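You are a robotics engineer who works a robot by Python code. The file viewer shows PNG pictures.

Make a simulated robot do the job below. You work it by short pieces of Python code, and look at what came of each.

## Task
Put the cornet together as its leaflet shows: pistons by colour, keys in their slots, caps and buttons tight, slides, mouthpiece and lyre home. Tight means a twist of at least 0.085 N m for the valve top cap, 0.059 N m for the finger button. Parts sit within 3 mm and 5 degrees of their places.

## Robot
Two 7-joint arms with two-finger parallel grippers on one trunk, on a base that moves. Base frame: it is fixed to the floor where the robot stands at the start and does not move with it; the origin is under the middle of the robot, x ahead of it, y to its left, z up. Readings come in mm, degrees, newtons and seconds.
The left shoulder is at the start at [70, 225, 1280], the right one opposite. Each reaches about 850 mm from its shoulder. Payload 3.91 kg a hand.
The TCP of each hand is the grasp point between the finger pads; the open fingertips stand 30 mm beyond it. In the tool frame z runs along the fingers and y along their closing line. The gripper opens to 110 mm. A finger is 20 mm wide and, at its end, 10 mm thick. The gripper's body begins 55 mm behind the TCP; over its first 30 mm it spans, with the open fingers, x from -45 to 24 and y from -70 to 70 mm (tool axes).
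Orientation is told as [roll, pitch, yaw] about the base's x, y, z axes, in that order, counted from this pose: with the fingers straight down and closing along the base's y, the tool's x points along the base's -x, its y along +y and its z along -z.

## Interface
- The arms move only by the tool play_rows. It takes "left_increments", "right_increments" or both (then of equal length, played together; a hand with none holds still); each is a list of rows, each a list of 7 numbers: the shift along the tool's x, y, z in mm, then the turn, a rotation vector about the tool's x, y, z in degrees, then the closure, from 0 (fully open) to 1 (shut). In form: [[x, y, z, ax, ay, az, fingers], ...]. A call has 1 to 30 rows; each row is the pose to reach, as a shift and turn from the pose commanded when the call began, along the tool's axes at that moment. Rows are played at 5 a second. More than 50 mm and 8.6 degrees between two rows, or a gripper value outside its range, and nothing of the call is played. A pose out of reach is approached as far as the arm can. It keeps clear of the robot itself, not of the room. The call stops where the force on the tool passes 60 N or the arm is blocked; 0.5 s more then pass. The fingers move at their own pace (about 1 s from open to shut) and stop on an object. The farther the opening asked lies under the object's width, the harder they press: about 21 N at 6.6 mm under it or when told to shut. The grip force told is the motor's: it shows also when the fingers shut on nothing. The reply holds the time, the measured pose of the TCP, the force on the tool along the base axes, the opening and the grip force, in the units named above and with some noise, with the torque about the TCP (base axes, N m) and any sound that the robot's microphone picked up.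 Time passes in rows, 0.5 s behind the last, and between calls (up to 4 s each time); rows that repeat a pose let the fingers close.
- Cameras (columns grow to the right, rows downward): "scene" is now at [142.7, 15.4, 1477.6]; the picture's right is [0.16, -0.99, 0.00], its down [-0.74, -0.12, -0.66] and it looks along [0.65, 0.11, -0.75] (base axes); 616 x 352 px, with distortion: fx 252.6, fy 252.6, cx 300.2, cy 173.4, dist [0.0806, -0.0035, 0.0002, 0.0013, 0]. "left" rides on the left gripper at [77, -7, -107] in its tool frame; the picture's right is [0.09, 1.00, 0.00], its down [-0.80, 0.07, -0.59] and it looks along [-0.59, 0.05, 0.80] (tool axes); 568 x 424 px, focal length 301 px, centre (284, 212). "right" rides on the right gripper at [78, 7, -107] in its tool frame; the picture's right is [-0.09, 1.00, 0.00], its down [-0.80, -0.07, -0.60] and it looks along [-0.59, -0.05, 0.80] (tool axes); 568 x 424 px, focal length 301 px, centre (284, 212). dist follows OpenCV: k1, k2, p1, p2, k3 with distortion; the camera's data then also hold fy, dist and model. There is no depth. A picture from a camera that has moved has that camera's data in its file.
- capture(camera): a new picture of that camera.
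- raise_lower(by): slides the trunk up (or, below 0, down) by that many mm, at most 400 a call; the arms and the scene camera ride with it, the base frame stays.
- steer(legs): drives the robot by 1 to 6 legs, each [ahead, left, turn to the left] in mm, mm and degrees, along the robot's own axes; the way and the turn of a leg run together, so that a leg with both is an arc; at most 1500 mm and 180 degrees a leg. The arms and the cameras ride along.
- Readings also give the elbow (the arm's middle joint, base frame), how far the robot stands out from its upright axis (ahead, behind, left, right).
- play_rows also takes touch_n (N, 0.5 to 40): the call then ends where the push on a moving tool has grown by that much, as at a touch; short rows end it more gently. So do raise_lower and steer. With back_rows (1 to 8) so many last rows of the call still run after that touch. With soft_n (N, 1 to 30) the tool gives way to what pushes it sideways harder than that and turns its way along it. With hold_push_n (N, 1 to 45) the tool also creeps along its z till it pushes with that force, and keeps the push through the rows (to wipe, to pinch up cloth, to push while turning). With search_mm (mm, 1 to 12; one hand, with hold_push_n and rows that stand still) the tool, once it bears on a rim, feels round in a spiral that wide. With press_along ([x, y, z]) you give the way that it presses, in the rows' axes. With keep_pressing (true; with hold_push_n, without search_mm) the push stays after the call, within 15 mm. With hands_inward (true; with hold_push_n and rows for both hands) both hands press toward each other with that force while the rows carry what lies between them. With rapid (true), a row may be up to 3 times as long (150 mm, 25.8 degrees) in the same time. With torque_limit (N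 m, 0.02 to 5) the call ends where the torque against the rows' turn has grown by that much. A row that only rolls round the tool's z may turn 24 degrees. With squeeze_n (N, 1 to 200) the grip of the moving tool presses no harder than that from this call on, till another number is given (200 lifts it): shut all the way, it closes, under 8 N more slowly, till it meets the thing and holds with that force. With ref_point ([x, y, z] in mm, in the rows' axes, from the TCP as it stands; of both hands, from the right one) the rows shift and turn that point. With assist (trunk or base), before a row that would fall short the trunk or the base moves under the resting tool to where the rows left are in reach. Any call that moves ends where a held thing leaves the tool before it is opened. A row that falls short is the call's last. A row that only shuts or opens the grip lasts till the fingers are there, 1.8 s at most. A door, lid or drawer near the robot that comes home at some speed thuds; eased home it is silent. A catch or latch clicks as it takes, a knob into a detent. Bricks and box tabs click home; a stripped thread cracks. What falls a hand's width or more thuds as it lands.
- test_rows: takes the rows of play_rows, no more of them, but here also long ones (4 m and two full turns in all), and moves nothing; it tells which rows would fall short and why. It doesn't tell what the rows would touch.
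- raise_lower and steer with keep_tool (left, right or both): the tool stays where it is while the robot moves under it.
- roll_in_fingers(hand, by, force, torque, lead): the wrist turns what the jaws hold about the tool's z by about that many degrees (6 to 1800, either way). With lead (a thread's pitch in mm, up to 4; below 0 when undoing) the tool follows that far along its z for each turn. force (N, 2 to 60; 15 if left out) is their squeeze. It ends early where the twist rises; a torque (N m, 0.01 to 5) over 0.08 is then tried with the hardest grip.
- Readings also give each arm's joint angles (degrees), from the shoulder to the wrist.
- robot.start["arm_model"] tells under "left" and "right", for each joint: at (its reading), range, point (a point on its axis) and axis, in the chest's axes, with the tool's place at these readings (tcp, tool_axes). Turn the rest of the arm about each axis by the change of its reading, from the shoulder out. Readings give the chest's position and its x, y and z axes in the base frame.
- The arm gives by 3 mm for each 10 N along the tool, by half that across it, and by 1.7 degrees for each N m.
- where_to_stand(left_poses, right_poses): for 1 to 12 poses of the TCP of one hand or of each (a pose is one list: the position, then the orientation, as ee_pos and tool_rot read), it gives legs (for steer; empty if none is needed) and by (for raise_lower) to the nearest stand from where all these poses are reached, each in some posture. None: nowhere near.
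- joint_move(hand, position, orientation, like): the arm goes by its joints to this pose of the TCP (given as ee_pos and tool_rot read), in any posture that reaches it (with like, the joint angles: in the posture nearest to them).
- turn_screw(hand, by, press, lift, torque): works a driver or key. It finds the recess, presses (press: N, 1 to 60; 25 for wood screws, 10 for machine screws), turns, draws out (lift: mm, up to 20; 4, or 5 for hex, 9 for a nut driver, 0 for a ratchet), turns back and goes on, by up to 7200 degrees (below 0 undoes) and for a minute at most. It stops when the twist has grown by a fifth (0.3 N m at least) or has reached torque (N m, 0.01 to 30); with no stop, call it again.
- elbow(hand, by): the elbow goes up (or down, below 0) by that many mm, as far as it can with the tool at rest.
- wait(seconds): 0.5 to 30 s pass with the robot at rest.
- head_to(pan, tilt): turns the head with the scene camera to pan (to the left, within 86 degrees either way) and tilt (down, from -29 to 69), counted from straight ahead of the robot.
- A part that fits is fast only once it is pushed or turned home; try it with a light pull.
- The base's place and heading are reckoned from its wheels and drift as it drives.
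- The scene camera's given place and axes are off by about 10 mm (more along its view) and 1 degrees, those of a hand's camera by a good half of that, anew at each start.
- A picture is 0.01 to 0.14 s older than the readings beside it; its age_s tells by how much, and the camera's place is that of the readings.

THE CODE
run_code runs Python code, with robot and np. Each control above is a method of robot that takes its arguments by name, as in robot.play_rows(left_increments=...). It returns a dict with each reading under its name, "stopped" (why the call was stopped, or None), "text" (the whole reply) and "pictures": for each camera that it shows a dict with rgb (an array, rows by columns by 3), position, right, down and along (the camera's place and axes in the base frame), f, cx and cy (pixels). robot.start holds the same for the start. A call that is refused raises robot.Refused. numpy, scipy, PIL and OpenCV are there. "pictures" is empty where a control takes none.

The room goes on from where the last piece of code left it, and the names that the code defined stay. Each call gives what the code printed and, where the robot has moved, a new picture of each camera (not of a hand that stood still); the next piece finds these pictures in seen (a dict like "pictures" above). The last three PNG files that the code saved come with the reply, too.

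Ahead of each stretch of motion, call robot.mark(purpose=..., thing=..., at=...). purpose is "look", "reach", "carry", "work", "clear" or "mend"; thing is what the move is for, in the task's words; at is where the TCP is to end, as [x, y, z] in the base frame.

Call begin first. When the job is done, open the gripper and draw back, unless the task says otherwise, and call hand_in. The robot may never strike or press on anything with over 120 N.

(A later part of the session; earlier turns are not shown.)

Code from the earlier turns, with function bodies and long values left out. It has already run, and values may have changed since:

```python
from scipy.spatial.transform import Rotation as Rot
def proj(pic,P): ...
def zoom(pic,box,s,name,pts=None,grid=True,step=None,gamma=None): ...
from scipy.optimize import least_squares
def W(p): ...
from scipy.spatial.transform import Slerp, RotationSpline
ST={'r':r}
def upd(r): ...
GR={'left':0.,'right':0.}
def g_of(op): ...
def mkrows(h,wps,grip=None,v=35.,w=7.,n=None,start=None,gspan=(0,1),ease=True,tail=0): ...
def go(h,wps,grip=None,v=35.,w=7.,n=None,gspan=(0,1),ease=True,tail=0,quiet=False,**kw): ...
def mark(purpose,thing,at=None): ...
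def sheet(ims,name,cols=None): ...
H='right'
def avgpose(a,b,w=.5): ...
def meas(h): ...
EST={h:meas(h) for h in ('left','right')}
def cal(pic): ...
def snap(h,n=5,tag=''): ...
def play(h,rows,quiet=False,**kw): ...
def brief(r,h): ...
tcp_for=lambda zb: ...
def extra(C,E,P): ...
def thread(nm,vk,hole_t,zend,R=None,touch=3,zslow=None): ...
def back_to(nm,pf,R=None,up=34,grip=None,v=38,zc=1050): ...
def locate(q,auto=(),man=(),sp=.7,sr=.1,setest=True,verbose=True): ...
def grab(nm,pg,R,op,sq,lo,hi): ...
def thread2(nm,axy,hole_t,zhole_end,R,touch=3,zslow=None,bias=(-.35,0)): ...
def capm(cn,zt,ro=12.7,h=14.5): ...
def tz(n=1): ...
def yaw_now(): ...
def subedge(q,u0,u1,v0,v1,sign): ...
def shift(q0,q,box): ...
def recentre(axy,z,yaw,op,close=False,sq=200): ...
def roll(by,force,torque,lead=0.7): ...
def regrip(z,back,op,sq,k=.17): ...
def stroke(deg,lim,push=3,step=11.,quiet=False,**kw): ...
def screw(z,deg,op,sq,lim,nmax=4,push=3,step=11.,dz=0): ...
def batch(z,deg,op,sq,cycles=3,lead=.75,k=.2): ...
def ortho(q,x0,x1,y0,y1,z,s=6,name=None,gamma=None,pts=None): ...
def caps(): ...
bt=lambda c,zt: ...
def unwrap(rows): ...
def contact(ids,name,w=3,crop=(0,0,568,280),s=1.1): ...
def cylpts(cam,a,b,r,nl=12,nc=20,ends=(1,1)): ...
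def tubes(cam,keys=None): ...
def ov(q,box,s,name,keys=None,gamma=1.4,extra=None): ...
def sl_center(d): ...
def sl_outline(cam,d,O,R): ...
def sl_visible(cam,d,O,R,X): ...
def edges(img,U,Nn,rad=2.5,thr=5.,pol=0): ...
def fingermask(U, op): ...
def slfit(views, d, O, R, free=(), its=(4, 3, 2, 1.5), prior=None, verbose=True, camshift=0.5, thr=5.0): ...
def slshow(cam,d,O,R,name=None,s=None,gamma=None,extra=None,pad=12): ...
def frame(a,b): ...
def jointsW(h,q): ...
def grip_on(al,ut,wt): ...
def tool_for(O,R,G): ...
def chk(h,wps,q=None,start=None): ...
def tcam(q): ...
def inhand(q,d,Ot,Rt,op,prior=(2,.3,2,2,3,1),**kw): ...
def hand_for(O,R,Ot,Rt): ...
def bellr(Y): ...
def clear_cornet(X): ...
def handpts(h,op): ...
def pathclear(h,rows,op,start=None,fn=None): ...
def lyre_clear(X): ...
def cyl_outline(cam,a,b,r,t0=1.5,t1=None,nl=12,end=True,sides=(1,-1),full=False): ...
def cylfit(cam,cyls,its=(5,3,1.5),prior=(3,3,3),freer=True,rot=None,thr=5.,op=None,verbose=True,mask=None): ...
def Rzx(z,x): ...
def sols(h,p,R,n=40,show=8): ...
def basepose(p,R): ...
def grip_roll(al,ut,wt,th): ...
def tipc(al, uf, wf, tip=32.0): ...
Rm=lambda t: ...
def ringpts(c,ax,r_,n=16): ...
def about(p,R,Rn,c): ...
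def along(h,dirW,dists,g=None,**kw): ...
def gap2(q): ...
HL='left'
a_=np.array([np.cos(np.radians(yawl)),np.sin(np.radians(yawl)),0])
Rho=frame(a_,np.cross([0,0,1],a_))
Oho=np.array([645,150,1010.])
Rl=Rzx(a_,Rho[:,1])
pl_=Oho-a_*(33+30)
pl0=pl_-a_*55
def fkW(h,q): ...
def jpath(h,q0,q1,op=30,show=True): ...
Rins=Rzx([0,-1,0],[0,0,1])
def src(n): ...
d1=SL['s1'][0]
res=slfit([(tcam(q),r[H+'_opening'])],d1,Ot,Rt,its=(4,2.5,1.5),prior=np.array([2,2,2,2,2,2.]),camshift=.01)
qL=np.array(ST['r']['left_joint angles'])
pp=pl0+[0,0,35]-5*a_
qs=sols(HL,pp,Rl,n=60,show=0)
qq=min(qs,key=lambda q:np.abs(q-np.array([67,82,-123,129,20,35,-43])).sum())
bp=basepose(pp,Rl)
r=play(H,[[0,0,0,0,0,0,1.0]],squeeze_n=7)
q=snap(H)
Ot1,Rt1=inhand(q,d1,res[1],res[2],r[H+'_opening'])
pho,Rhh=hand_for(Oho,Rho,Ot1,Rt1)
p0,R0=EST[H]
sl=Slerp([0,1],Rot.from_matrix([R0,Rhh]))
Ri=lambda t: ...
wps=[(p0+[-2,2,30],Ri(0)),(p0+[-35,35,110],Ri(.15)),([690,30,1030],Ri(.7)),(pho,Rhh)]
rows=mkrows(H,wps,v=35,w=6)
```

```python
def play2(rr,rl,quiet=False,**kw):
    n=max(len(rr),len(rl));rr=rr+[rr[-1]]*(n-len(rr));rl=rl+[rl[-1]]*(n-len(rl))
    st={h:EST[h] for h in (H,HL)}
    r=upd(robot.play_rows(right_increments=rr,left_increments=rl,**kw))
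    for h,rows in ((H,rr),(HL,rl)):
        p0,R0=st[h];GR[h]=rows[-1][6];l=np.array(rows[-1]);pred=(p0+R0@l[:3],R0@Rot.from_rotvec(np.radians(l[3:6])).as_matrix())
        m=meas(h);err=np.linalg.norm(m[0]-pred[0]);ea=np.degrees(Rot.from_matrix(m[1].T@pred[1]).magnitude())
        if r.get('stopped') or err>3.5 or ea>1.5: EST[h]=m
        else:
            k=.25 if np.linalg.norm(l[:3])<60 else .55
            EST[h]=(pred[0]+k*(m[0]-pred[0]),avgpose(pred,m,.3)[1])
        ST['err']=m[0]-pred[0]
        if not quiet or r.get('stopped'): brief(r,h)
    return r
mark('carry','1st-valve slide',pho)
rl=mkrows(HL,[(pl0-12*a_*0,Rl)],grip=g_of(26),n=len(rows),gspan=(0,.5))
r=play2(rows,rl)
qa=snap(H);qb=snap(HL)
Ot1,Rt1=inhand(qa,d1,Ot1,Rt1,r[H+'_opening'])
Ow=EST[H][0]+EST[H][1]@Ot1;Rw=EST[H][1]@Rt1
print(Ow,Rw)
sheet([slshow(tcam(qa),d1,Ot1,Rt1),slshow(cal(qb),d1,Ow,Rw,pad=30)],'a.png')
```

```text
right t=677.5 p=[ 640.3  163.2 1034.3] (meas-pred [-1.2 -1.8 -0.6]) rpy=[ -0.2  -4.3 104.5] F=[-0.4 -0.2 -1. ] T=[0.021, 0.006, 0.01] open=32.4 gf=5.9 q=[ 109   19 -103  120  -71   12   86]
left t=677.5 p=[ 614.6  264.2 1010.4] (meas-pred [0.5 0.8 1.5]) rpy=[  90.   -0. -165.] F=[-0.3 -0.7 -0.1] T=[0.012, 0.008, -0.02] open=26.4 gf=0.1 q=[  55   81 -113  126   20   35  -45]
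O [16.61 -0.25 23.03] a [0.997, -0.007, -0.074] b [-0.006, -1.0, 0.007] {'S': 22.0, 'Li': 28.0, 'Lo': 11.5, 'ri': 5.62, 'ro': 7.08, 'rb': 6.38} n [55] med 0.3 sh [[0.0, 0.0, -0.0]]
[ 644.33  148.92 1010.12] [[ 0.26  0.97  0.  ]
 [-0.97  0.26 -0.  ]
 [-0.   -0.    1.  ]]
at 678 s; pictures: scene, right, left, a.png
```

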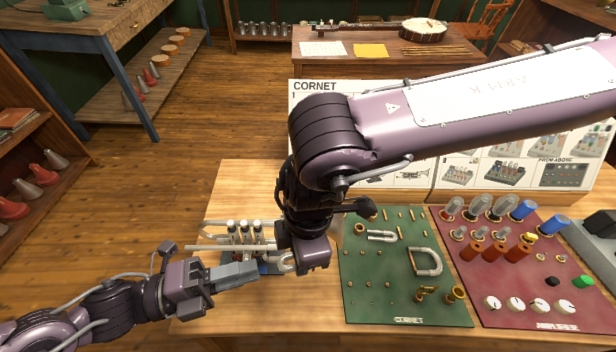

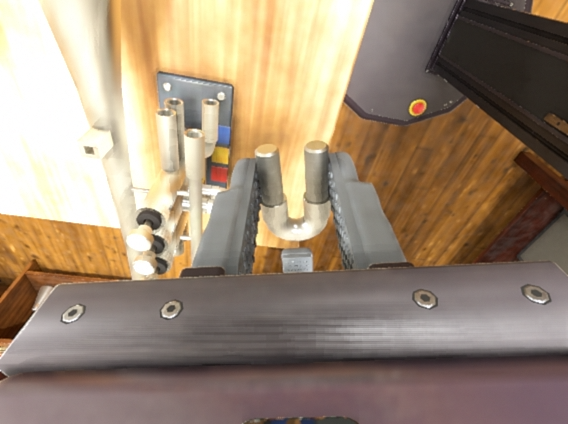

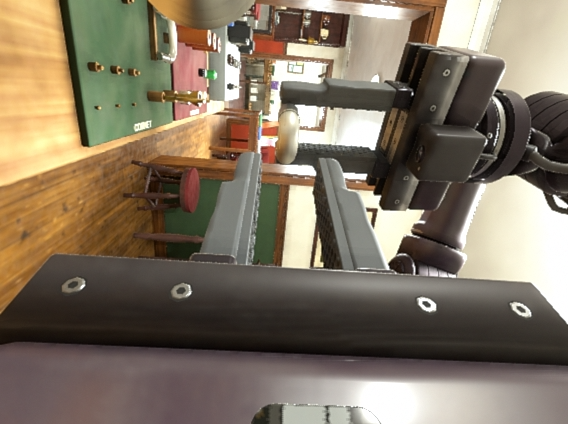

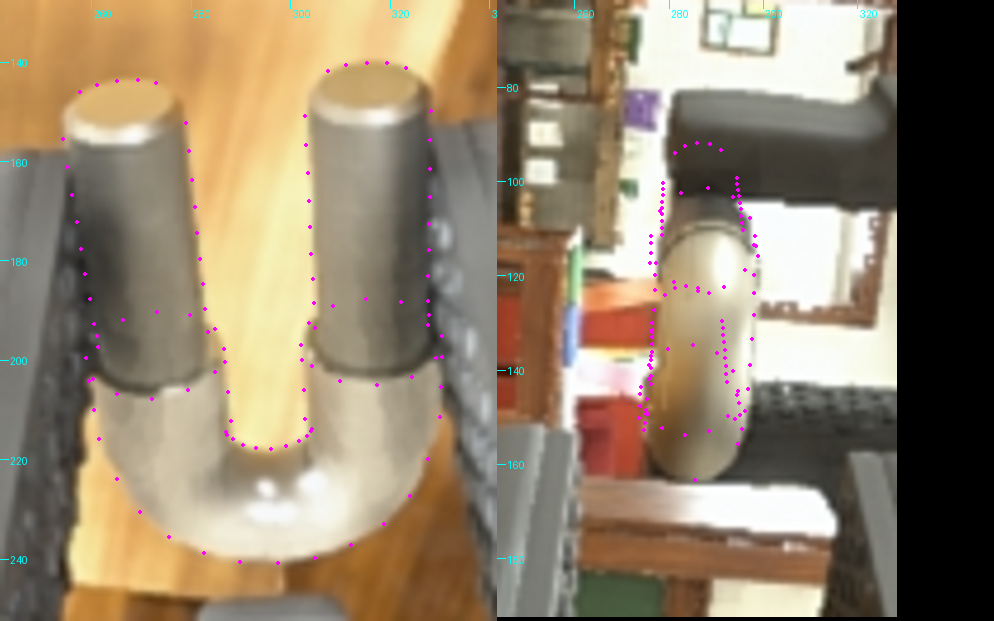

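```python
pl_=Ow-63.5*Rw[:,0]+[0,0,.4]
Rl=Rzx(Rw[:,0],Rw[:,1])
mark('reach','1st-valve slide (left hand takes the bow)',pl_)
r=go(HL,[(pl_,Rl)],v=12,touch_n=5)
qa=snap(H);qb=snap(HL)
Ow=EST[H][0]+EST[H][1]@Ot1;Rw=EST[H][1]@Rt1
pL,RL=EST[HL]
Otl=RL.T@(Ow-pL);Rtl=RL.T@Rw;print(Otl,Rtl)
tips=np.array([pL+RL@[x,y,30] for x in (-10,10) for y in (13,21,-13,-21)])
sheet([slshow(cal(qa),d1,Ow,Rw,extra=tips,pad=20),slshow(cal(qb),d1,Ow,Rw,pad=30)],'a.png')
```

```text
left t=680.2 p=[ 628.1  210.2 1010.7] (meas-pred [ 0.2 -0.3  0.4]) rpy=[  90.    -0.1 -165.1] F=[-0.3  0.1  0.4] T=[-0.005, -0.03, 0.01] open=26.4 gf=0.2 q=[  56   70 -113  126   22   26  -44]
[-0.   -0.51 63.42] [[ 0.  1.  0.]
 [-0. -0.  1.]
 [ 1. -0.  0.]]
at 680 s; pictures: scene, left, a.png
```

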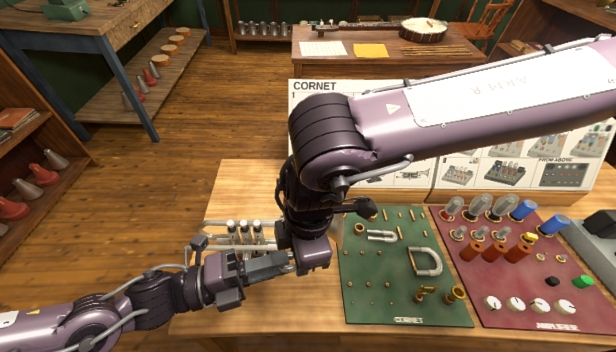

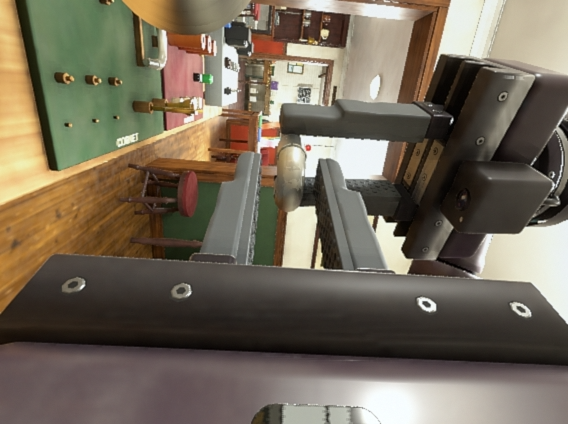

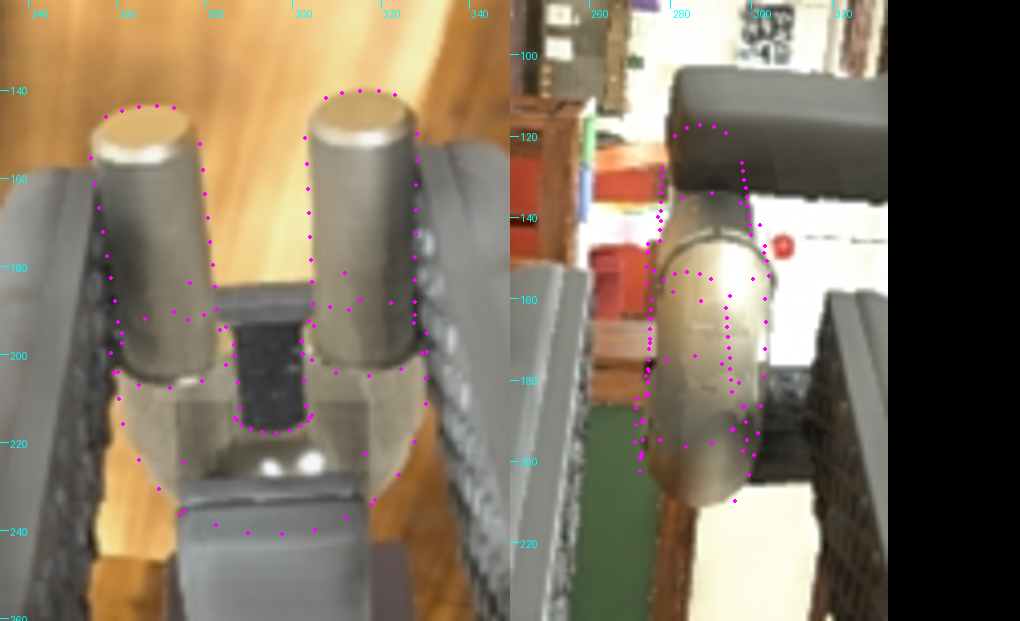

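```python
r=play(HL,[[0,0,0,0,0,0,1.0]],squeeze_n=18)
print(W(r['right_ft_force']))
assert 9<r['left_opening']<16
mark('clear','1st-valve slide (right hand lets go)',EST[H][0])
r=play(H,[[0,0,0,0,0,0,g_of(44)]])
qa=snap(H);qb=snap(HL);qho=(qa,qb)
pL,RL=EST[HL]
res=slfit([(cal(qa),44.)],d1,Ow,Rw,its=(3,2,1.5),prior=np.array([1,1,.5,2,2,2.]),camshift=.01)
Ow2,Rw2=res[1:3]
sheet([slshow(cal(qa),d1,Ow2,Rw2,pad=20),slshow(cal(qb),d1,Ow2,Rw2,pad=30)],'a.png')
print(RL.T@(Ow2-pL),RL.T@Rw2)
```

```text
left t=681.2 p=[ 628.2  210.2 1010.7] (meas-pred [ 0.4 -0.2  0.2]) rpy=[  89.9   -0.1 -165.2] F=[ 0.  -0.3  0.3] T=[0.031, -0.056, -0.01] open=12.7 gf=18.7 q=[  56   70 -113  126   22   26  -44]
[ 0.65 -0.93  0.6 ]
right t=682.0 p=[ 640.2  163.  1034.4] (meas-pred [-0.3 -0.7  0.1]) rpy=[ -0.2  -4.3 104.6] F=[ 0.6 -0.   0.1] T=[0.008, -0.012, 0.02] open=44.2 gf=0.1 q=[ 109   19 -103  120  -71   12   86]
O [ 644.11  148.61 1009.93] a [0.257, -0.966, 0.023] b [0.966, 0.257, -0.009] {'S': 22.0, 'Li': 28.0, 'Lo': 11.5, 'ri': 5.62, 'ro': 7.08, 'rb': 6.38} n [68] med 0.35 sh [[-0.0, -0.0, -0.0]]
[-0.34 -0.74 63.59] [[ 0.    1.    0.01]
 [ 0.02 -0.01  1.  ]
 [ 1.   -0.   -0.02]]
at 682 s; pictures: scene, right, left, a.png
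```

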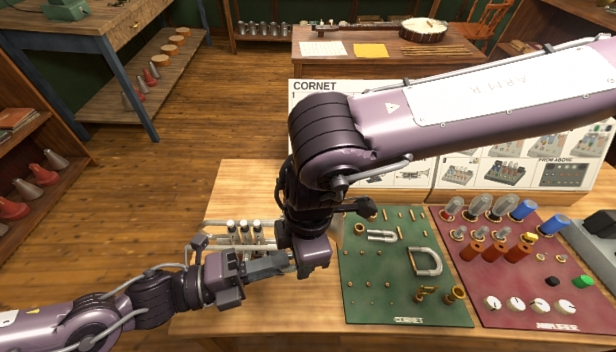

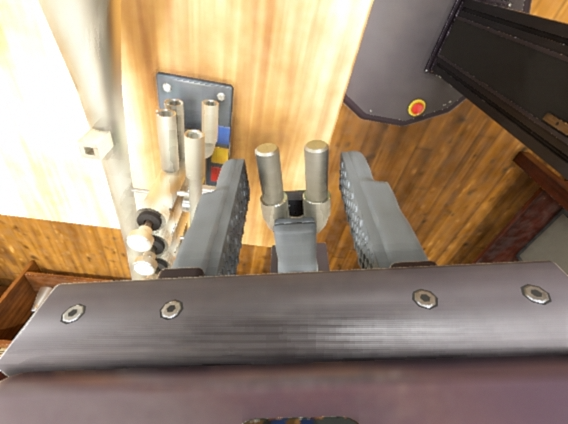

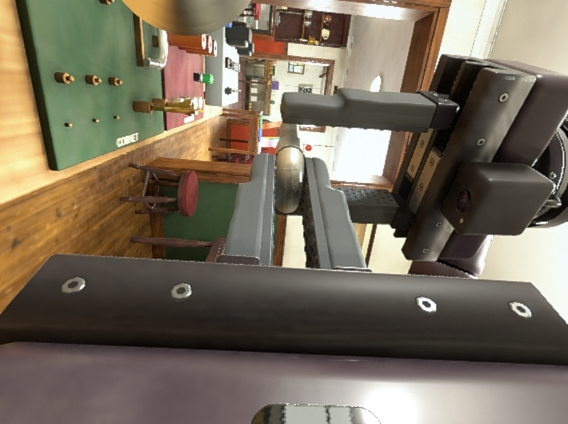

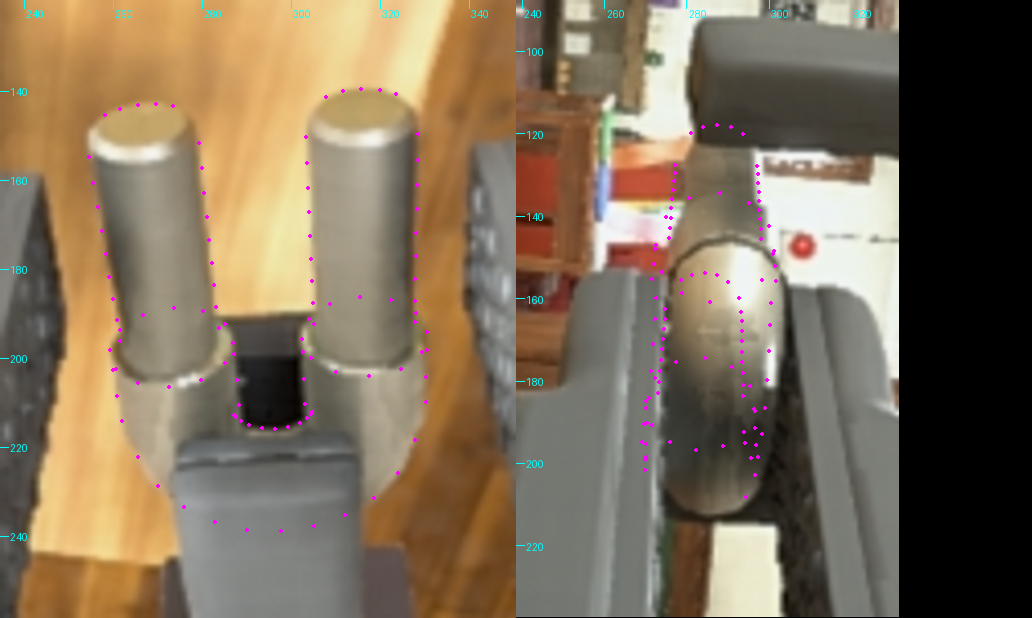

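```python
Otl=np.array([-.2,0.2,63.5]);Rtl=np.array([[0,1,0],[0,0,1],[1,0,0.]])
print(Rins)
p0,R0=EST[HL]
sl=Slerp([0,1],Rot.from_matrix([R0,Rins]));Ri=lambda t: sl(t).as_matrix()
ppre=np.array([731.8,353.3+63.5+22,894.])
wps=[(p0-45*R0[:,2],R0),([628,390,1000],Ri(.3)),([690,495,950],Ri(.75)),([729,490,902],Ri(1)),(ppre,Rins)]
rows=mkrows(HL,wps,v=32,w=7);print(len(rows))
pathclear(HL,rows,13)
def heldclear(h,rows,pts,fn=None):
    p0,R0=EST[h];o=[]
    for rw in rows:
        p=p0+R0@rw[:3];R=R0@Rot.from_rotvec(np.radians(rw[3:6])).as_matrix();o.append(round(float((fn or clear_cornet)(p+pts@R.T).min()),1))
    print(o)
def slpts(d,Ot,Rt):
    C_,Rr,Tn,Id=sl_center(d);C_=np.vstack([C_,[[0,d['S']/2,0],[0,-d['S']/2,0]]]);return Ot+C_@Rt.T
heldclear(HL,rows,slpts(d1,Otl,Rtl))
chk(HL,wps+[([731.8,388.8,894],Rins)])
print(robot.test_rows(left_increments=rows)['text'])
```

```text
[[ 0. -1.  0.]
 [ 0.  0. -1.]
 [ 1.  0.  0.]]
21
{'body': (56.6, 6), 'motor': (39.0, 20), 'cam': (33.6, 0), 'wrist': (36.1, 20), 'fing': (14.4, 20)}
[98.3, 96.1, 93.1, 86.3, 81.1, 79.4, 76.9, 77.8, 81.7, 80.2, 66.6, 52.0, 39.2, 28.8, 19.9, 19.4, 22.0, 23.3, 23.1, 24.4, 22.0]
[ 617.  254. 1011.] [  90.   -0. -165.] q [  57.   78. -114.  126.   21.   33.  -44.] err 0.1 worst 0.1
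       [[423, 682, 1226], [523, 490, 1040], [568, 437, 1011]]
[ 628  390 1000] [  93.   27. -168.] q [  58.   88. -115.  110.   24.   62.  -61.] err 0.0 worst 0.0
       [[382, 691, 1254], [532, 603, 1027], [593, 577, 992]]
[690 495 950] [  96.   67. -171.] q [ 29.  67. -81.  67.  59.  89. -61.] err 0.2 worst 0.2
       [[431, 660, 1160], [604, 680, 934], [679, 684, 943]]
[729 490 902] [-90.  90.   0.] q [ 30.  50. -73.  44.  57. 103. -80.] err 0.0 worst 0.3
       [[472, 610, 1100], [657, 663, 890], [729, 680, 902]]
[732. 439. 894.] [-90.  90.   0.] q [ 35.  48. -86.  47.  69.  93. -74.] err 0.3 worst 0.3
       [[487, 600, 1098], [660, 625, 873], [732, 629, 894]]
[732. 389. 894.] [-90.  90.   0.] q [  46.   45. -111.   49.   81.   75.  -69.] err 0.2 worst 0.2
       [[518, 590, 1113], [664, 598, 868], [732, 579, 894]]
every row is in reach
at 682 s; pictures: scene
```

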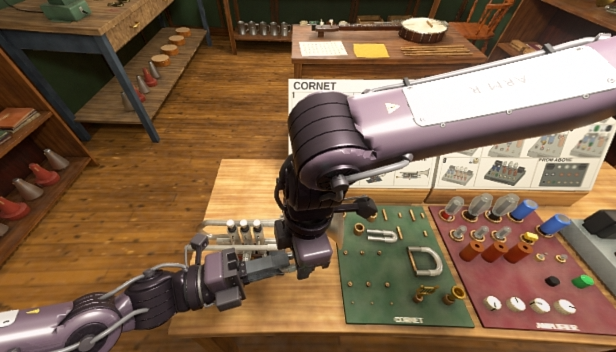

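```python
ppre=np.array([731.8,353.3+63.5+32,894.])
wps=[(p0-45*R0[:,2],R0),([626,395,1000],Ri(.3)),([688,508,950],Ri(.75)),([729,498,901],Ri(1)),(ppre,Rins)]
rows=mkrows(HL,wps,v=32,w=7);print(len(rows))
heldclear(HL,rows,slpts(d1,Otl,Rtl))
t=robot.test_rows(left_increments=rows)['text'];print(t)
assert 'every row' in t
mark('carry','1st-valve slide',ppre)
r=play(HL,rows)
qb=snap(HL);qi1=qb
pL,RL=EST[HL]
X,N=sl_outline(cal(qb),d1,pL+RL@Otl,RL@Rtl)
ov(qb,(220,40,360,220),6,'a.png',keys=['s1u','s1l','rec'],extra=X,gamma=1.2)
```

```text
21
[98.3, 96.1, 93.1, 86.3, 81.6, 80.5, 78.7, 80.8, 86.4, 83.4, 70.3, 56.7, 47.4, 40.4, 33.0, 30.8, 30.3, 29.0, 23.2, 24.4, 24.6]
every row is in reach
left t=686.7 p=[729.6 451.7 892.8] (meas-pred [-2.2  2.9 -1.2]) rpy=[ 123.    89.6 -146.9] F=[-0.3  1.   0. ] T=[0.031, 0.005, 0.01] open=12.5 gf=18.1 q=[ 32  48 -81  46  69  96 -72]
at 687 s; pictures: scene, left, a.png
```

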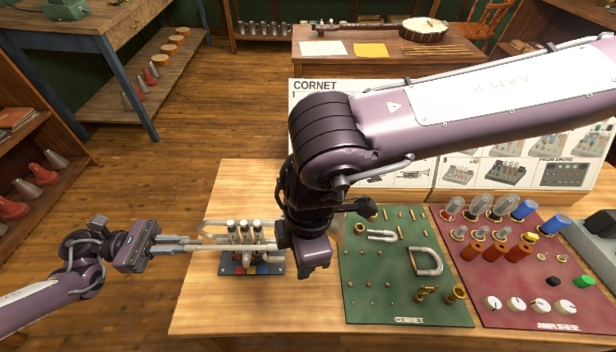

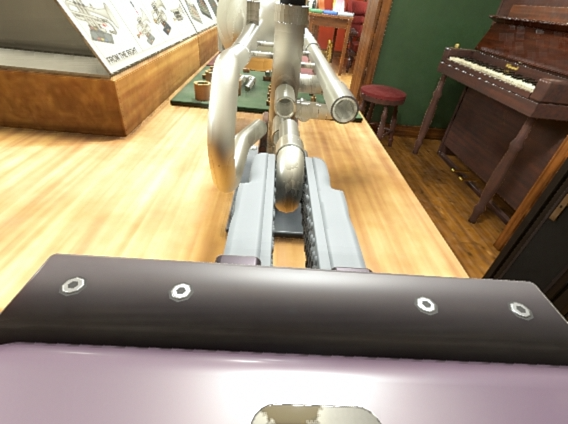

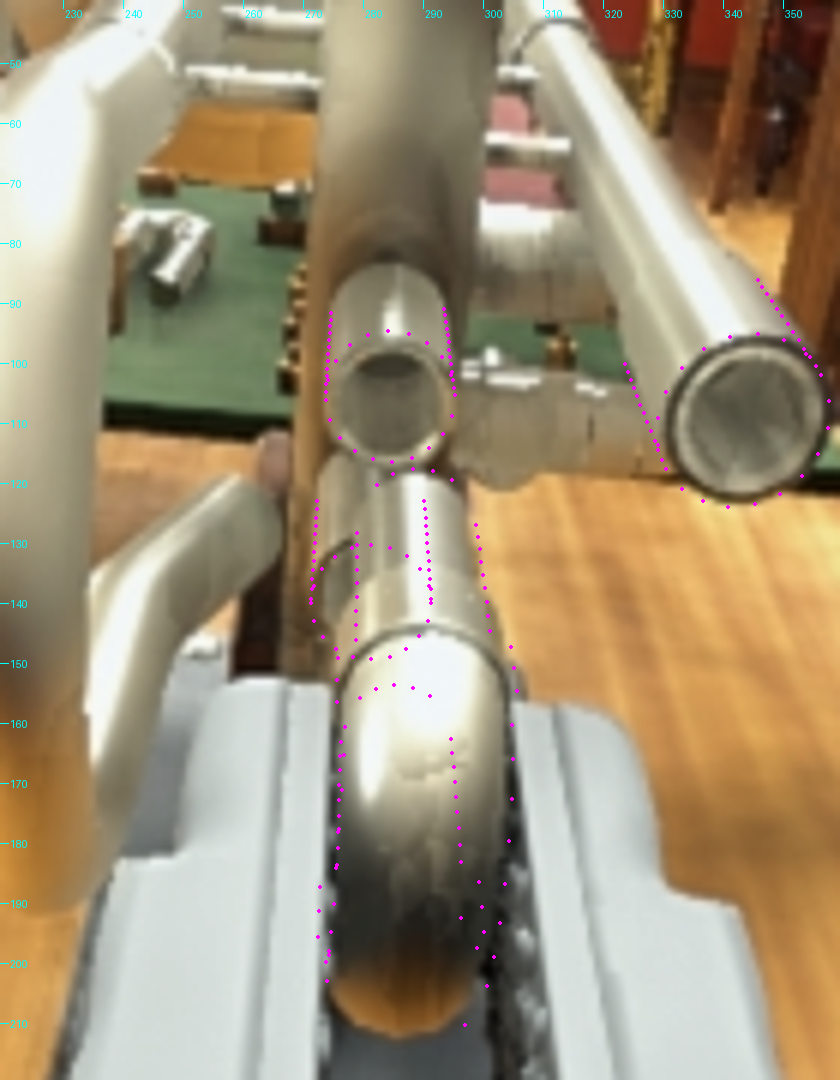

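```python
def ringfit(cam,c,ax,r_,its=(3,2,1.5),mask=None,plane=None,thr=4.,verbose=True):
    """fit the centre of a ring (radius r_) within its own plane"""
    ax=np.array(ax,float);e1=np.cross(ax,[0,0,1.]) if abs(ax[2])<.9 else np.cross(ax,[1.,0,0]);e1/=np.linalg.norm(e1);e2=np.cross(ax,e1)
    th=np.linspace(0,2*np.pi,36,endpoint=False);D=np.cos(th)[:,None]*e1+np.sin(th)[:,None]*e2;c=np.array(c,float);x=np.zeros(3)
    mod=lambda x:c+x[0]*e1+x[1]*e2+(r_+x[2])*D
    for rad in its:
        X=mod(x);U=proj(cam,X);Nn=proj(cam,X+.1*D)-U;Nn/=np.linalg.norm(Nn,axis=1)[:,None]
        Ue,ok=edges(np.sqrt(cam['rgb'].astype(float)*255),U,Nn,rad,thr)
        if mask is not None: ok&=~mask(U)
        so=least_squares(lambda x:np.r_[(((proj(cam,mod(x))-Ue)*Nn).sum(1)/.3)[ok],x[2]/.3,x[:2]/3],x,loss='cauchy');x=so.x
    cc=c+x[0]*e1+x[1]*e2
    if verbose: print('ring',cc.round(2),'r %.2f'%(r_+x[2]),'n',ok.sum(),'med %.2f'%np.median(np.abs(so.fun[:-3])*.3))
    return cc,mod(x)
cam=cal(qb)
cu,Xa=ringfit(cam,[731.8,353.3,904.4],[0,1,0],6.05,its=(1.2,1))
cu2,Xb=ringfit(cam,[731.8,353.3,904.4],[0,1,0],7.2,its=(1,1))
cr,Xc=ringfit(cam,[706,411.2,923],[0,1,0],6.9,its=(1.5,1))
res=slfit([(tcam(qb),None)],d1,Otl,Rtl,its=(2,1.5,1),prior=np.array([.5,1,.5,1,1,1.]),camshift=.01)
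X,N=sl_outline(tcam(qb),d1,res[1],res[2])
zoom(qb,(265,80,365,160),10,'a.png',pts=np.vstack([proj(cam,np.vstack([Xa,Xc])),proj(tcam(qb),X)]))
print(pL+RL@res[1],RL@res[2])
```

```text
ring [731.71 353.3  904.25] r 5.55 n 31 med 0.07
ring [731.85 353.3  904.38] r 7.16 n 31 med 0.19
ring [705.57 411.2  923.12] r 6.66 n 24 med 0.06
O [-0.39  0.04 63.5 ] a [0.003, 0.003, 1.0] b [1.0, -0.005, -0.003] {'S': 22.0, 'Li': 28.0, 'Lo': 11.5, 'ri': 5.62, 'ro': 7.08, 'rb': 6.38} n [28] med 0.28 sh [[-0.0, -0.0, -0.0]]
[729.61 388.25 892.61] [[-0.    0.01 -1.  ]
 [-1.    0.01  0.  ]
 [ 0.01  1.    0.01]]
at 687 s; pictures: a.png
```

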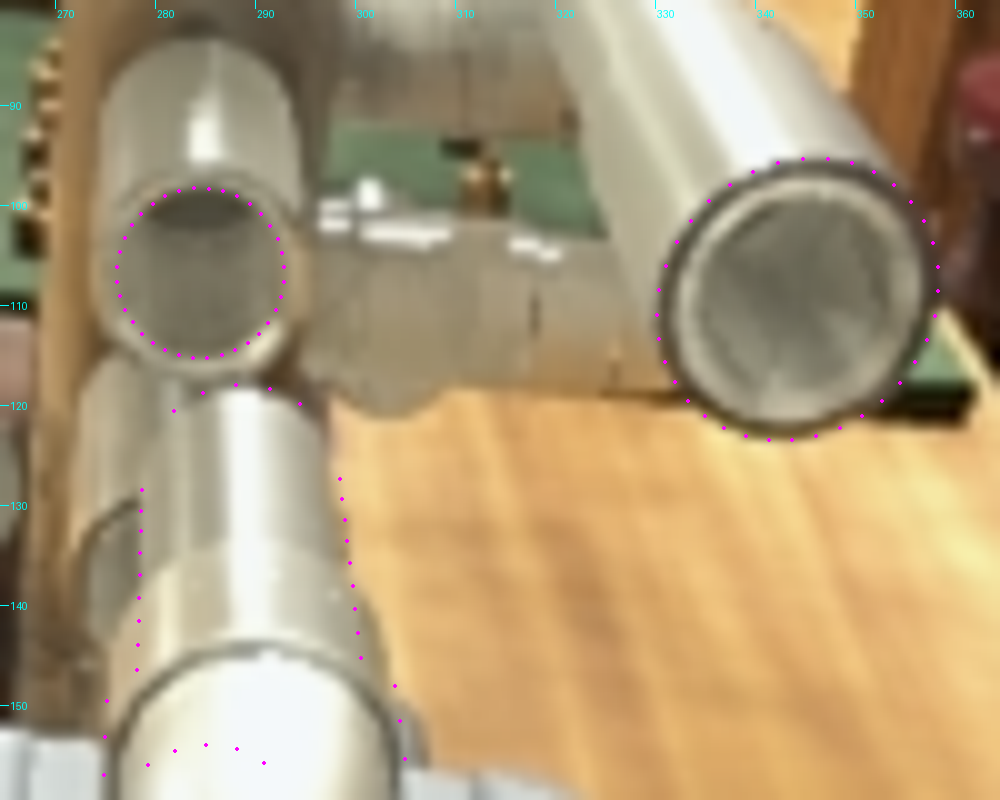

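```python
Otl,Rtl=res[1],res[2]
Rtl=np.array([[0,1,0],[0,0,1],[1,0,0.]])
Rs1=Rins@Rtl
pt,Rt_=hand_for(np.array([731.75,357.3,893.3]),Rs1,Otl,Rtl)
mark('work','1st-valve slide (push home)',pt+[0,-32,0])
r=go(HL,[(pt,Rt_)],v=10,touch_n=4)
qb=snap(HL);qi2=qb;pL,RL=EST[HL];cam=cal(qb)
X,N=sl_outline(cam,d1,pL+RL@Otl,RL@Rtl)
print(pL+RL@Otl)
sheet([ov(qb,(260,90,320,165),10,None,keys=['s1u'],extra=X,gamma=1.2),zoom(qb,(260,90,320,165),10,None,gamma=1.3)],'a.png')
```

```text
left t=688.4 p=[732.  420.4 893.9] (meas-pred [ 0.7 -1.7  0.8]) rpy=[-15.7  89.9  74.3] F=[ 0.2 -0.7 -0.1] T=[-0.006, 0.021, 0.0] open=12.5 gf=18.5 q=[ 40  49 -99  50  74  84 -73]
[731.91 356.86 893.44]
at 688 s; pictures: scene, left, a.png
```

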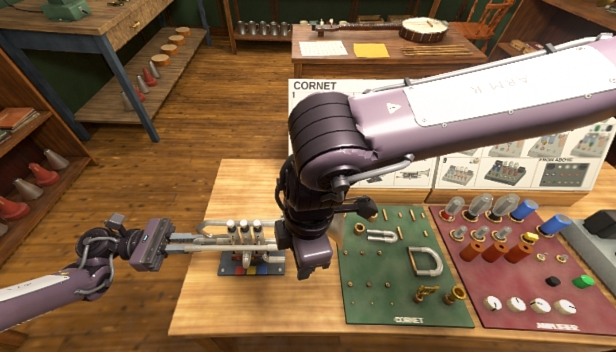

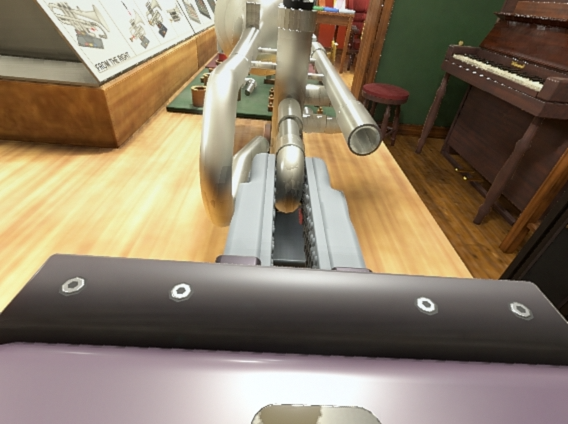

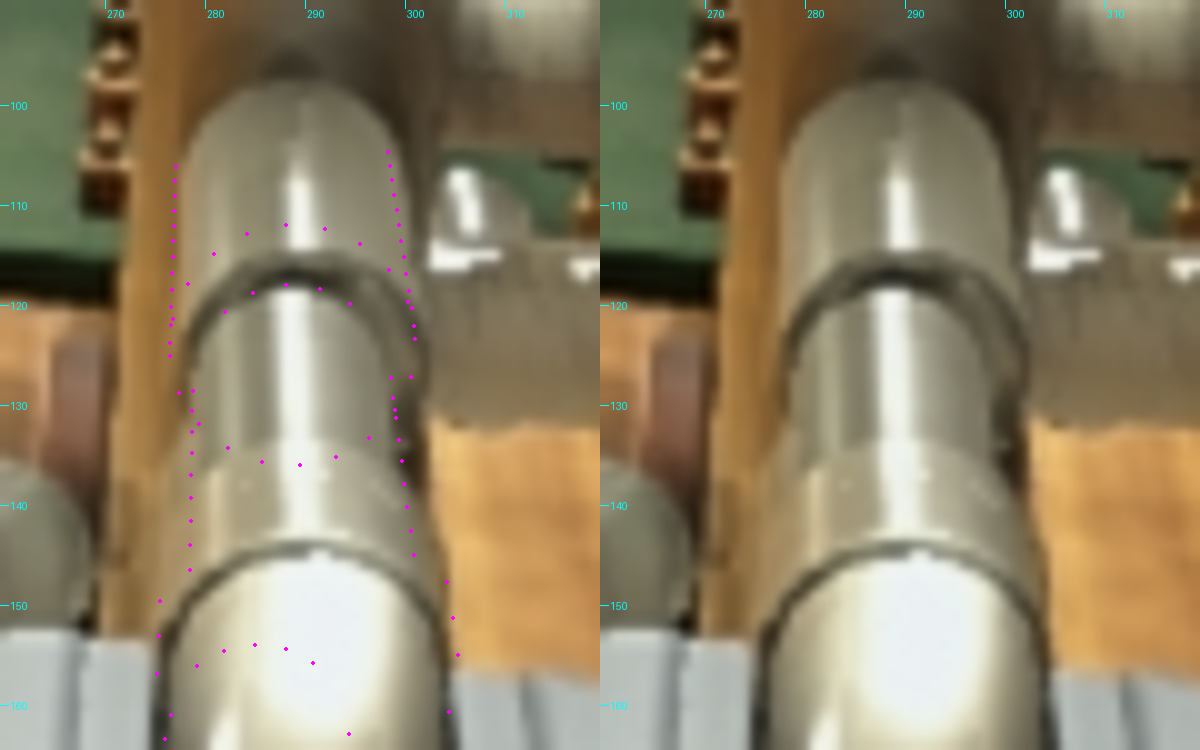

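```python
cr2,Xc=ringfit(cam,[705.57,411.2,923.12],[0,1,0],6.66,its=(3,1.5,1))
cu3,Xa=ringfit(cam,[731.1,353.3,903.6],[0,1,0],7.16,its=(1,1),mask=lambda U:U[:,1]>126)
print(meas(HL)[0],EST[HL][0])
zoom(qb,(265,100,395,165),8,'a.png',pts=proj(cam,np.vstack([Xa,Xc])))
```

```text
ring [704.78 411.2  922.45] r 6.68 n 30 med 0.05
ring [730.93 353.3  903.43] r 7.33 n 14 med 0.10
[732.46 419.05 894.48] [731.96 420.36 893.89]
at 688 s; pictures: a.png
```

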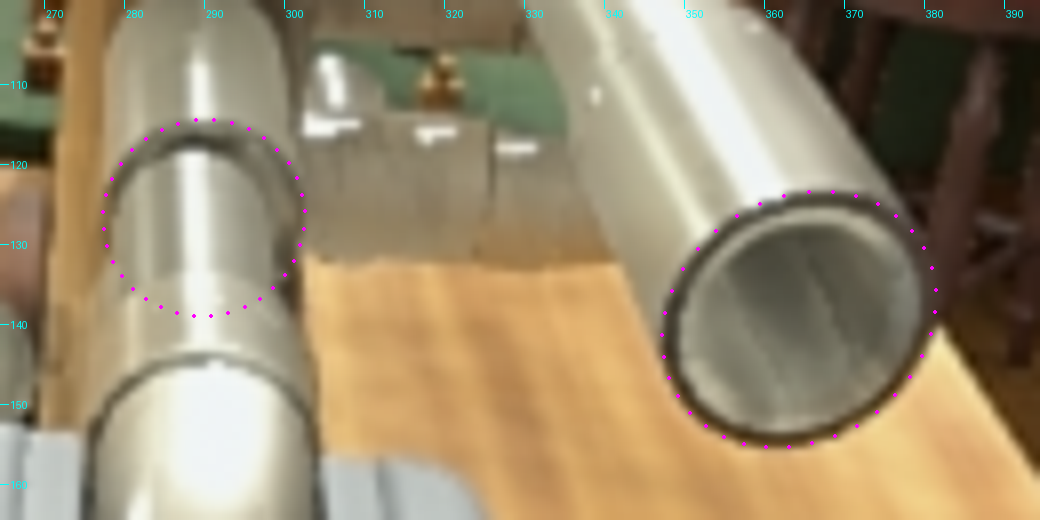

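```python
EST[HL]=(np.array([732.75,419.7,894.4]),EST[HL][1])
p0,R0=EST[HL]
c=np.array([-.95,0,-.65])
pts=[p0+c+[0,-s,0] for s in (0.5,1.5,3,4.5,6,8,11,14,17,20)]
rows=[[float(v) for v in R0.T@(p-p0)]+[0,0,0,1.0] for p in pts]
r=play(HL,rows,touch_n=4)
qb=snap(HL)
zoom(qb,(250,100,330,180),9,'a.png',gamma=1.3)
```

```text
left t=689.9 p=[730.8 416.6 894.4] (meas-pred [-1.  16.9  0.7]) rpy=[-45.1  89.9  44.9] F=[-0.4  1.8  0.3] T=[-0.064, -0.019, -0.02] open=12.6 gf=17.9 q=[  42   50 -102   53   70   82  -78]
    stopped in row 5 (left hand): the force on the tool changed by as much as was asked; the commanded pose now lies on the row's line, as far along as the tool got
   STOPPED: stopped in row 5 (left hand): the force on the tool changed by as much as was asked; the commanded pose now lies on the row's line, as far along as the tool got
at 690 s; pictures: scene, left, a.png
```

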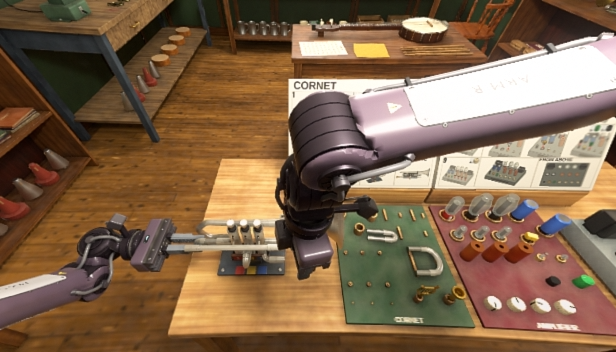

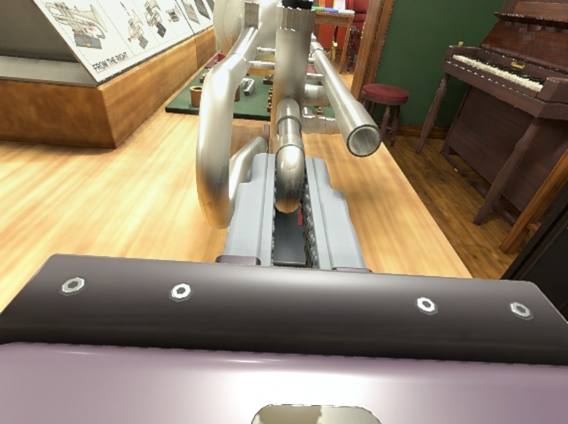

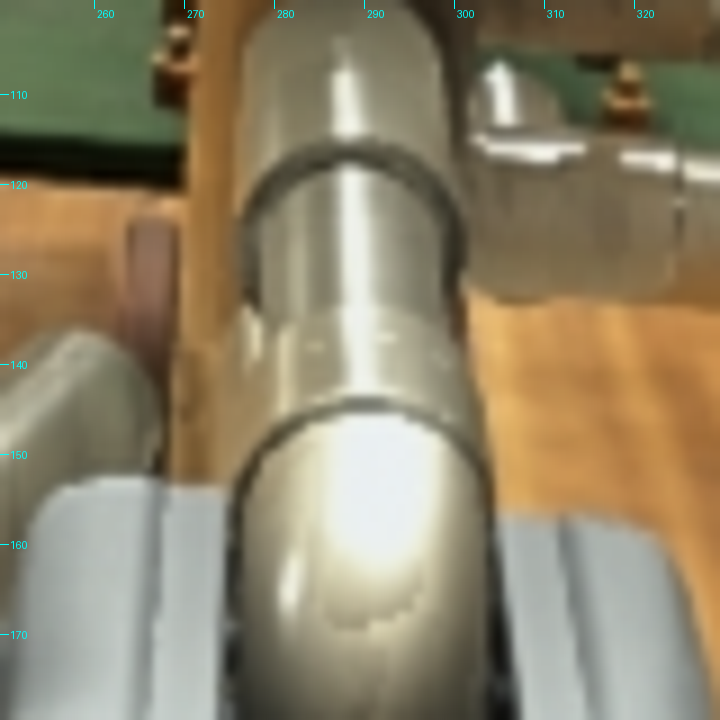

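```python
cam=cal(qb);pL,RL=EST[HL]
cr2,Xc=ringfit(cam,[705.57,411.2,923.12],[0,1,0],6.66,its=(3,1.5,1))
cu3,Xa=ringfit(cam,np.array([731.75,353.3,904.3])+cr2-[705.57,411.2,923.12],[0,1,0],7.3,its=(1,1),mask=lambda U:U[:,1]>128)
print('tip upper',pL+RL@(Otl+[11,0,0]))
r=upd(robot.wait(seconds=0.6));print(r['text'])
X,N=sl_outline(cam,d1,pL+RL@Otl,RL@Rtl)
zoom(qb,(270,105,310,150),20,'a.png',pts=proj(cam,np.vstack([Xa,X])),gamma=1.2)
```

```text
ring [704.98 411.2  924.04] r 6.61 n 29 med 0.06
ring [730.82 353.3  904.95] r 7.25 n 18 med 0.12
tip upper [730.72 353.1  904.95]
time: 690.5
left_ee_pos: [648.7, 536.0, 893.2]
left_tool_rot: [-94.3, 89.9, 5.7]
left_ft_force: [0.8, 2.0, 1.5]
left_mean force: [-0.18, 1.57, 1.04]
left_ft_torque: [-0.11, -0.02, 0.02]
left_opening: 12.5
left_gripper_force: 18.2
left_joint angles: [41.7, 50.0, -101.0, 53.1, 69.5, 82.3, -77.8]
left_elbow: [388.9, 679.7, 1119.9]
right_ee_pos: [602.4, 269.1, 1033.6]
right_tool_rot: [-0.1, -4.1, 114.5]
right_ft_force: [0.9, 0.3, -0.9]
right_mean force: [-0.15, 0.09, -0.23]
right_ft_torque: [0.01, 0.0, -0.02]
right_opening: 44.2
right_gripper_force: 0.1
right_joint angles: [108.9, 19.1, -103.2, 119.8, -71.0, 12.1, 86.3]
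right_elbow: [653.6, -27.4, 1365.1]
trunk travel left (down, up): [-771.0, 169.0]
robot x, y, heading: [259.8, 216.2, 9.9]
stands out: [495.0, 265.0, 513.0, 367.0]
chest position: [263.4, 217.2, 1275.1]
chest axes: [[0.9854, 0.17, -0.0036], [-0.17, 0.9854, -0.0016], [0.0032, 0.0022, 1.0]]
head pan, tilt: [0.1, 46.1]
at 691 s; pictures: scene, left, a.png
```

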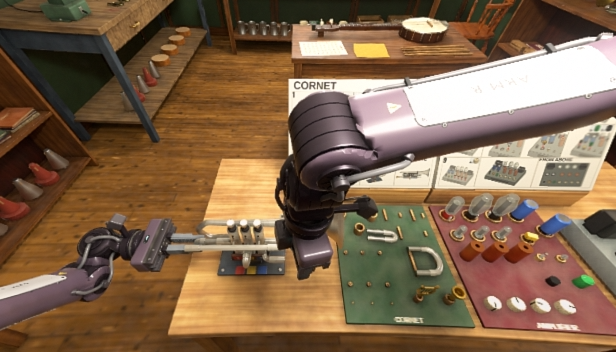

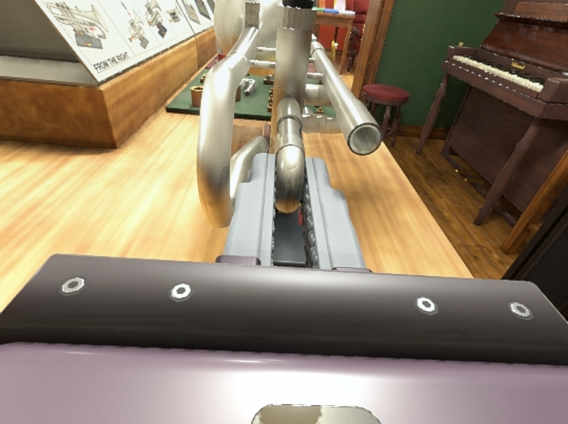

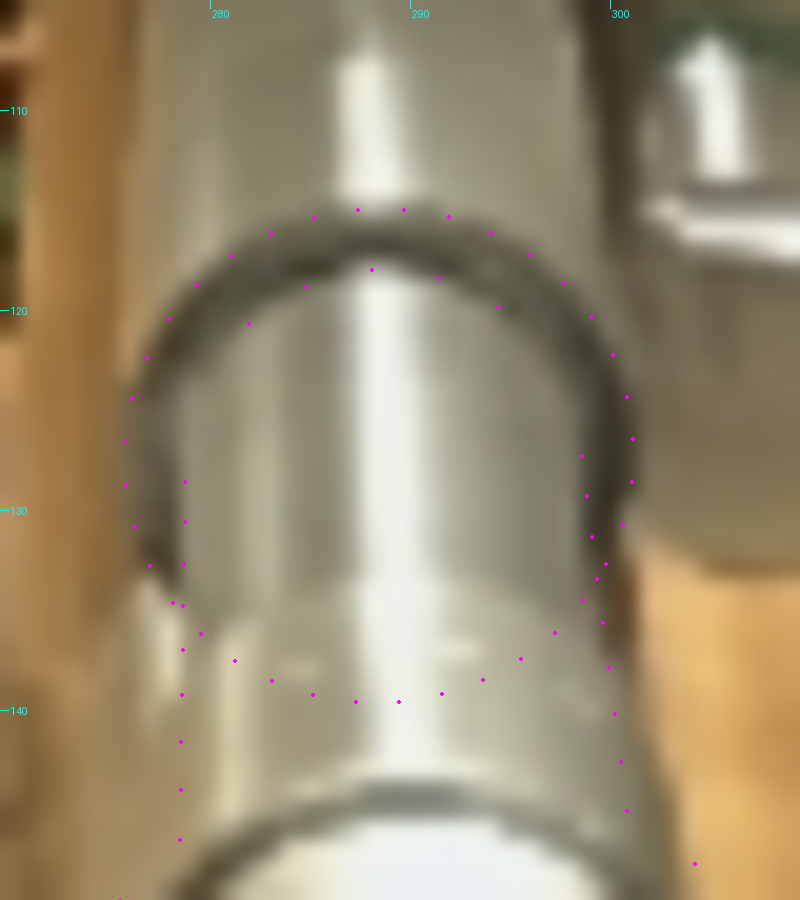

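```python
p0,R0=EST[HL]
c=np.array([0,0,.6])
pts=[p0+c+[0,-s,0] for s in (-0.3,0.5,1.5,3,4.5,6,8,11,14,17)]
rows=[[float(v) for v in R0.T@(p-p0)]+[0,0,0,1.0] for p in pts]
r=play(HL,rows,touch_n=5)
qb=snap(HL)
zoom(qb,(250,100,330,180),9,'a.png',gamma=1.3)
```

```text
left t=692.9 p=[731.2 399.5 894.9] (meas-pred [ 1.5 -0.6 -0.7]) rpy=[-33.2  89.9  56.7] F=[-0.1  1.2  1. ] T=[-0.079, 0.014, -0.05] open=12.5 gf=18.4 q=[  47   50 -110   57   68   76  -81]
at 693 s; pictures: scene, left, a.png
```

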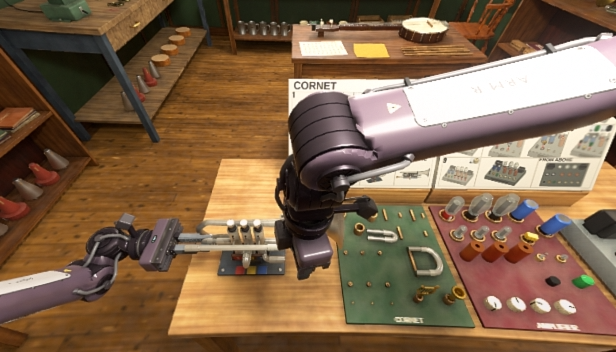

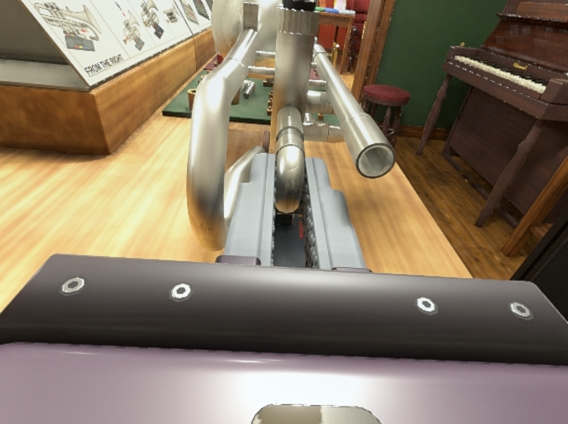

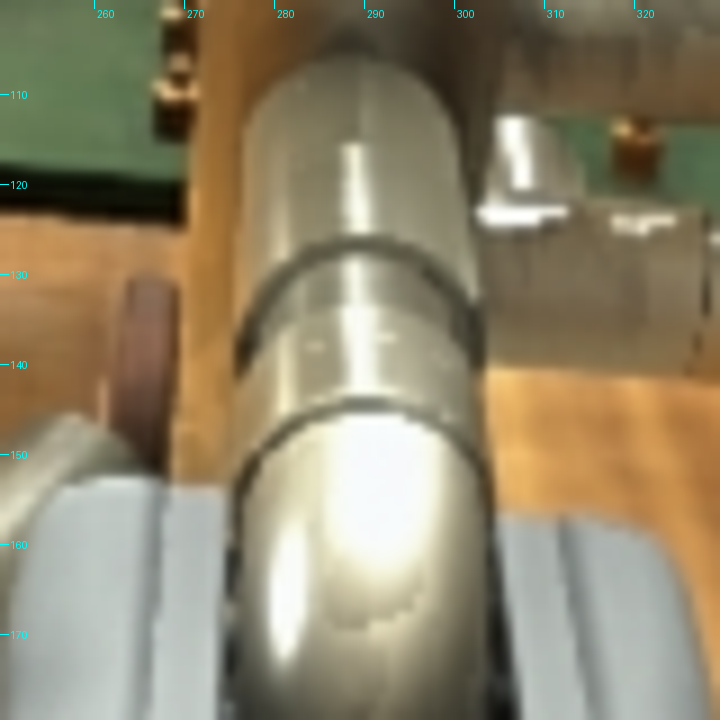

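```python
p0,R0=EST[HL]
c=np.array([0,0,.5])
pts=[p0+c+[0,-s,0] for s in (2,4.5,7,9,10.5,12,13.5,15,16.5)]
rows=[[float(v) for v in R0.T@(p-p0)]+[0,0,0,1.0] for p in pts]
r=play(HL,rows,touch_n=8)
qb=snap(HL);qi3=qb
zoom(qb,(250,100,330,180),9,'a.png',gamma=1.3)
```

```text
left t=695.2 p=[732.6 390.3 894.8] (meas-pred [ 1.4  7.4 -0.6]) rpy=[ 2.3 89.7 92.2] F=[-2.   2.  -0.2] T=[-0.012, -0.008, -0.03] open=12.6 gf=18.2 q=[  50   50 -115   58   69   73  -82]
    stopped in row 9 (left hand): the force on the tool changed by as much as was asked; the commanded pose now lies on the row's line, as far along as the tool got
   STOPPED: stopped in row 9 (left hand): the force on the tool changed by as much as was asked; the commanded pose now lies on the row's line, as far along as the tool got
at 695 s; pictures: scene, left, a.png
```

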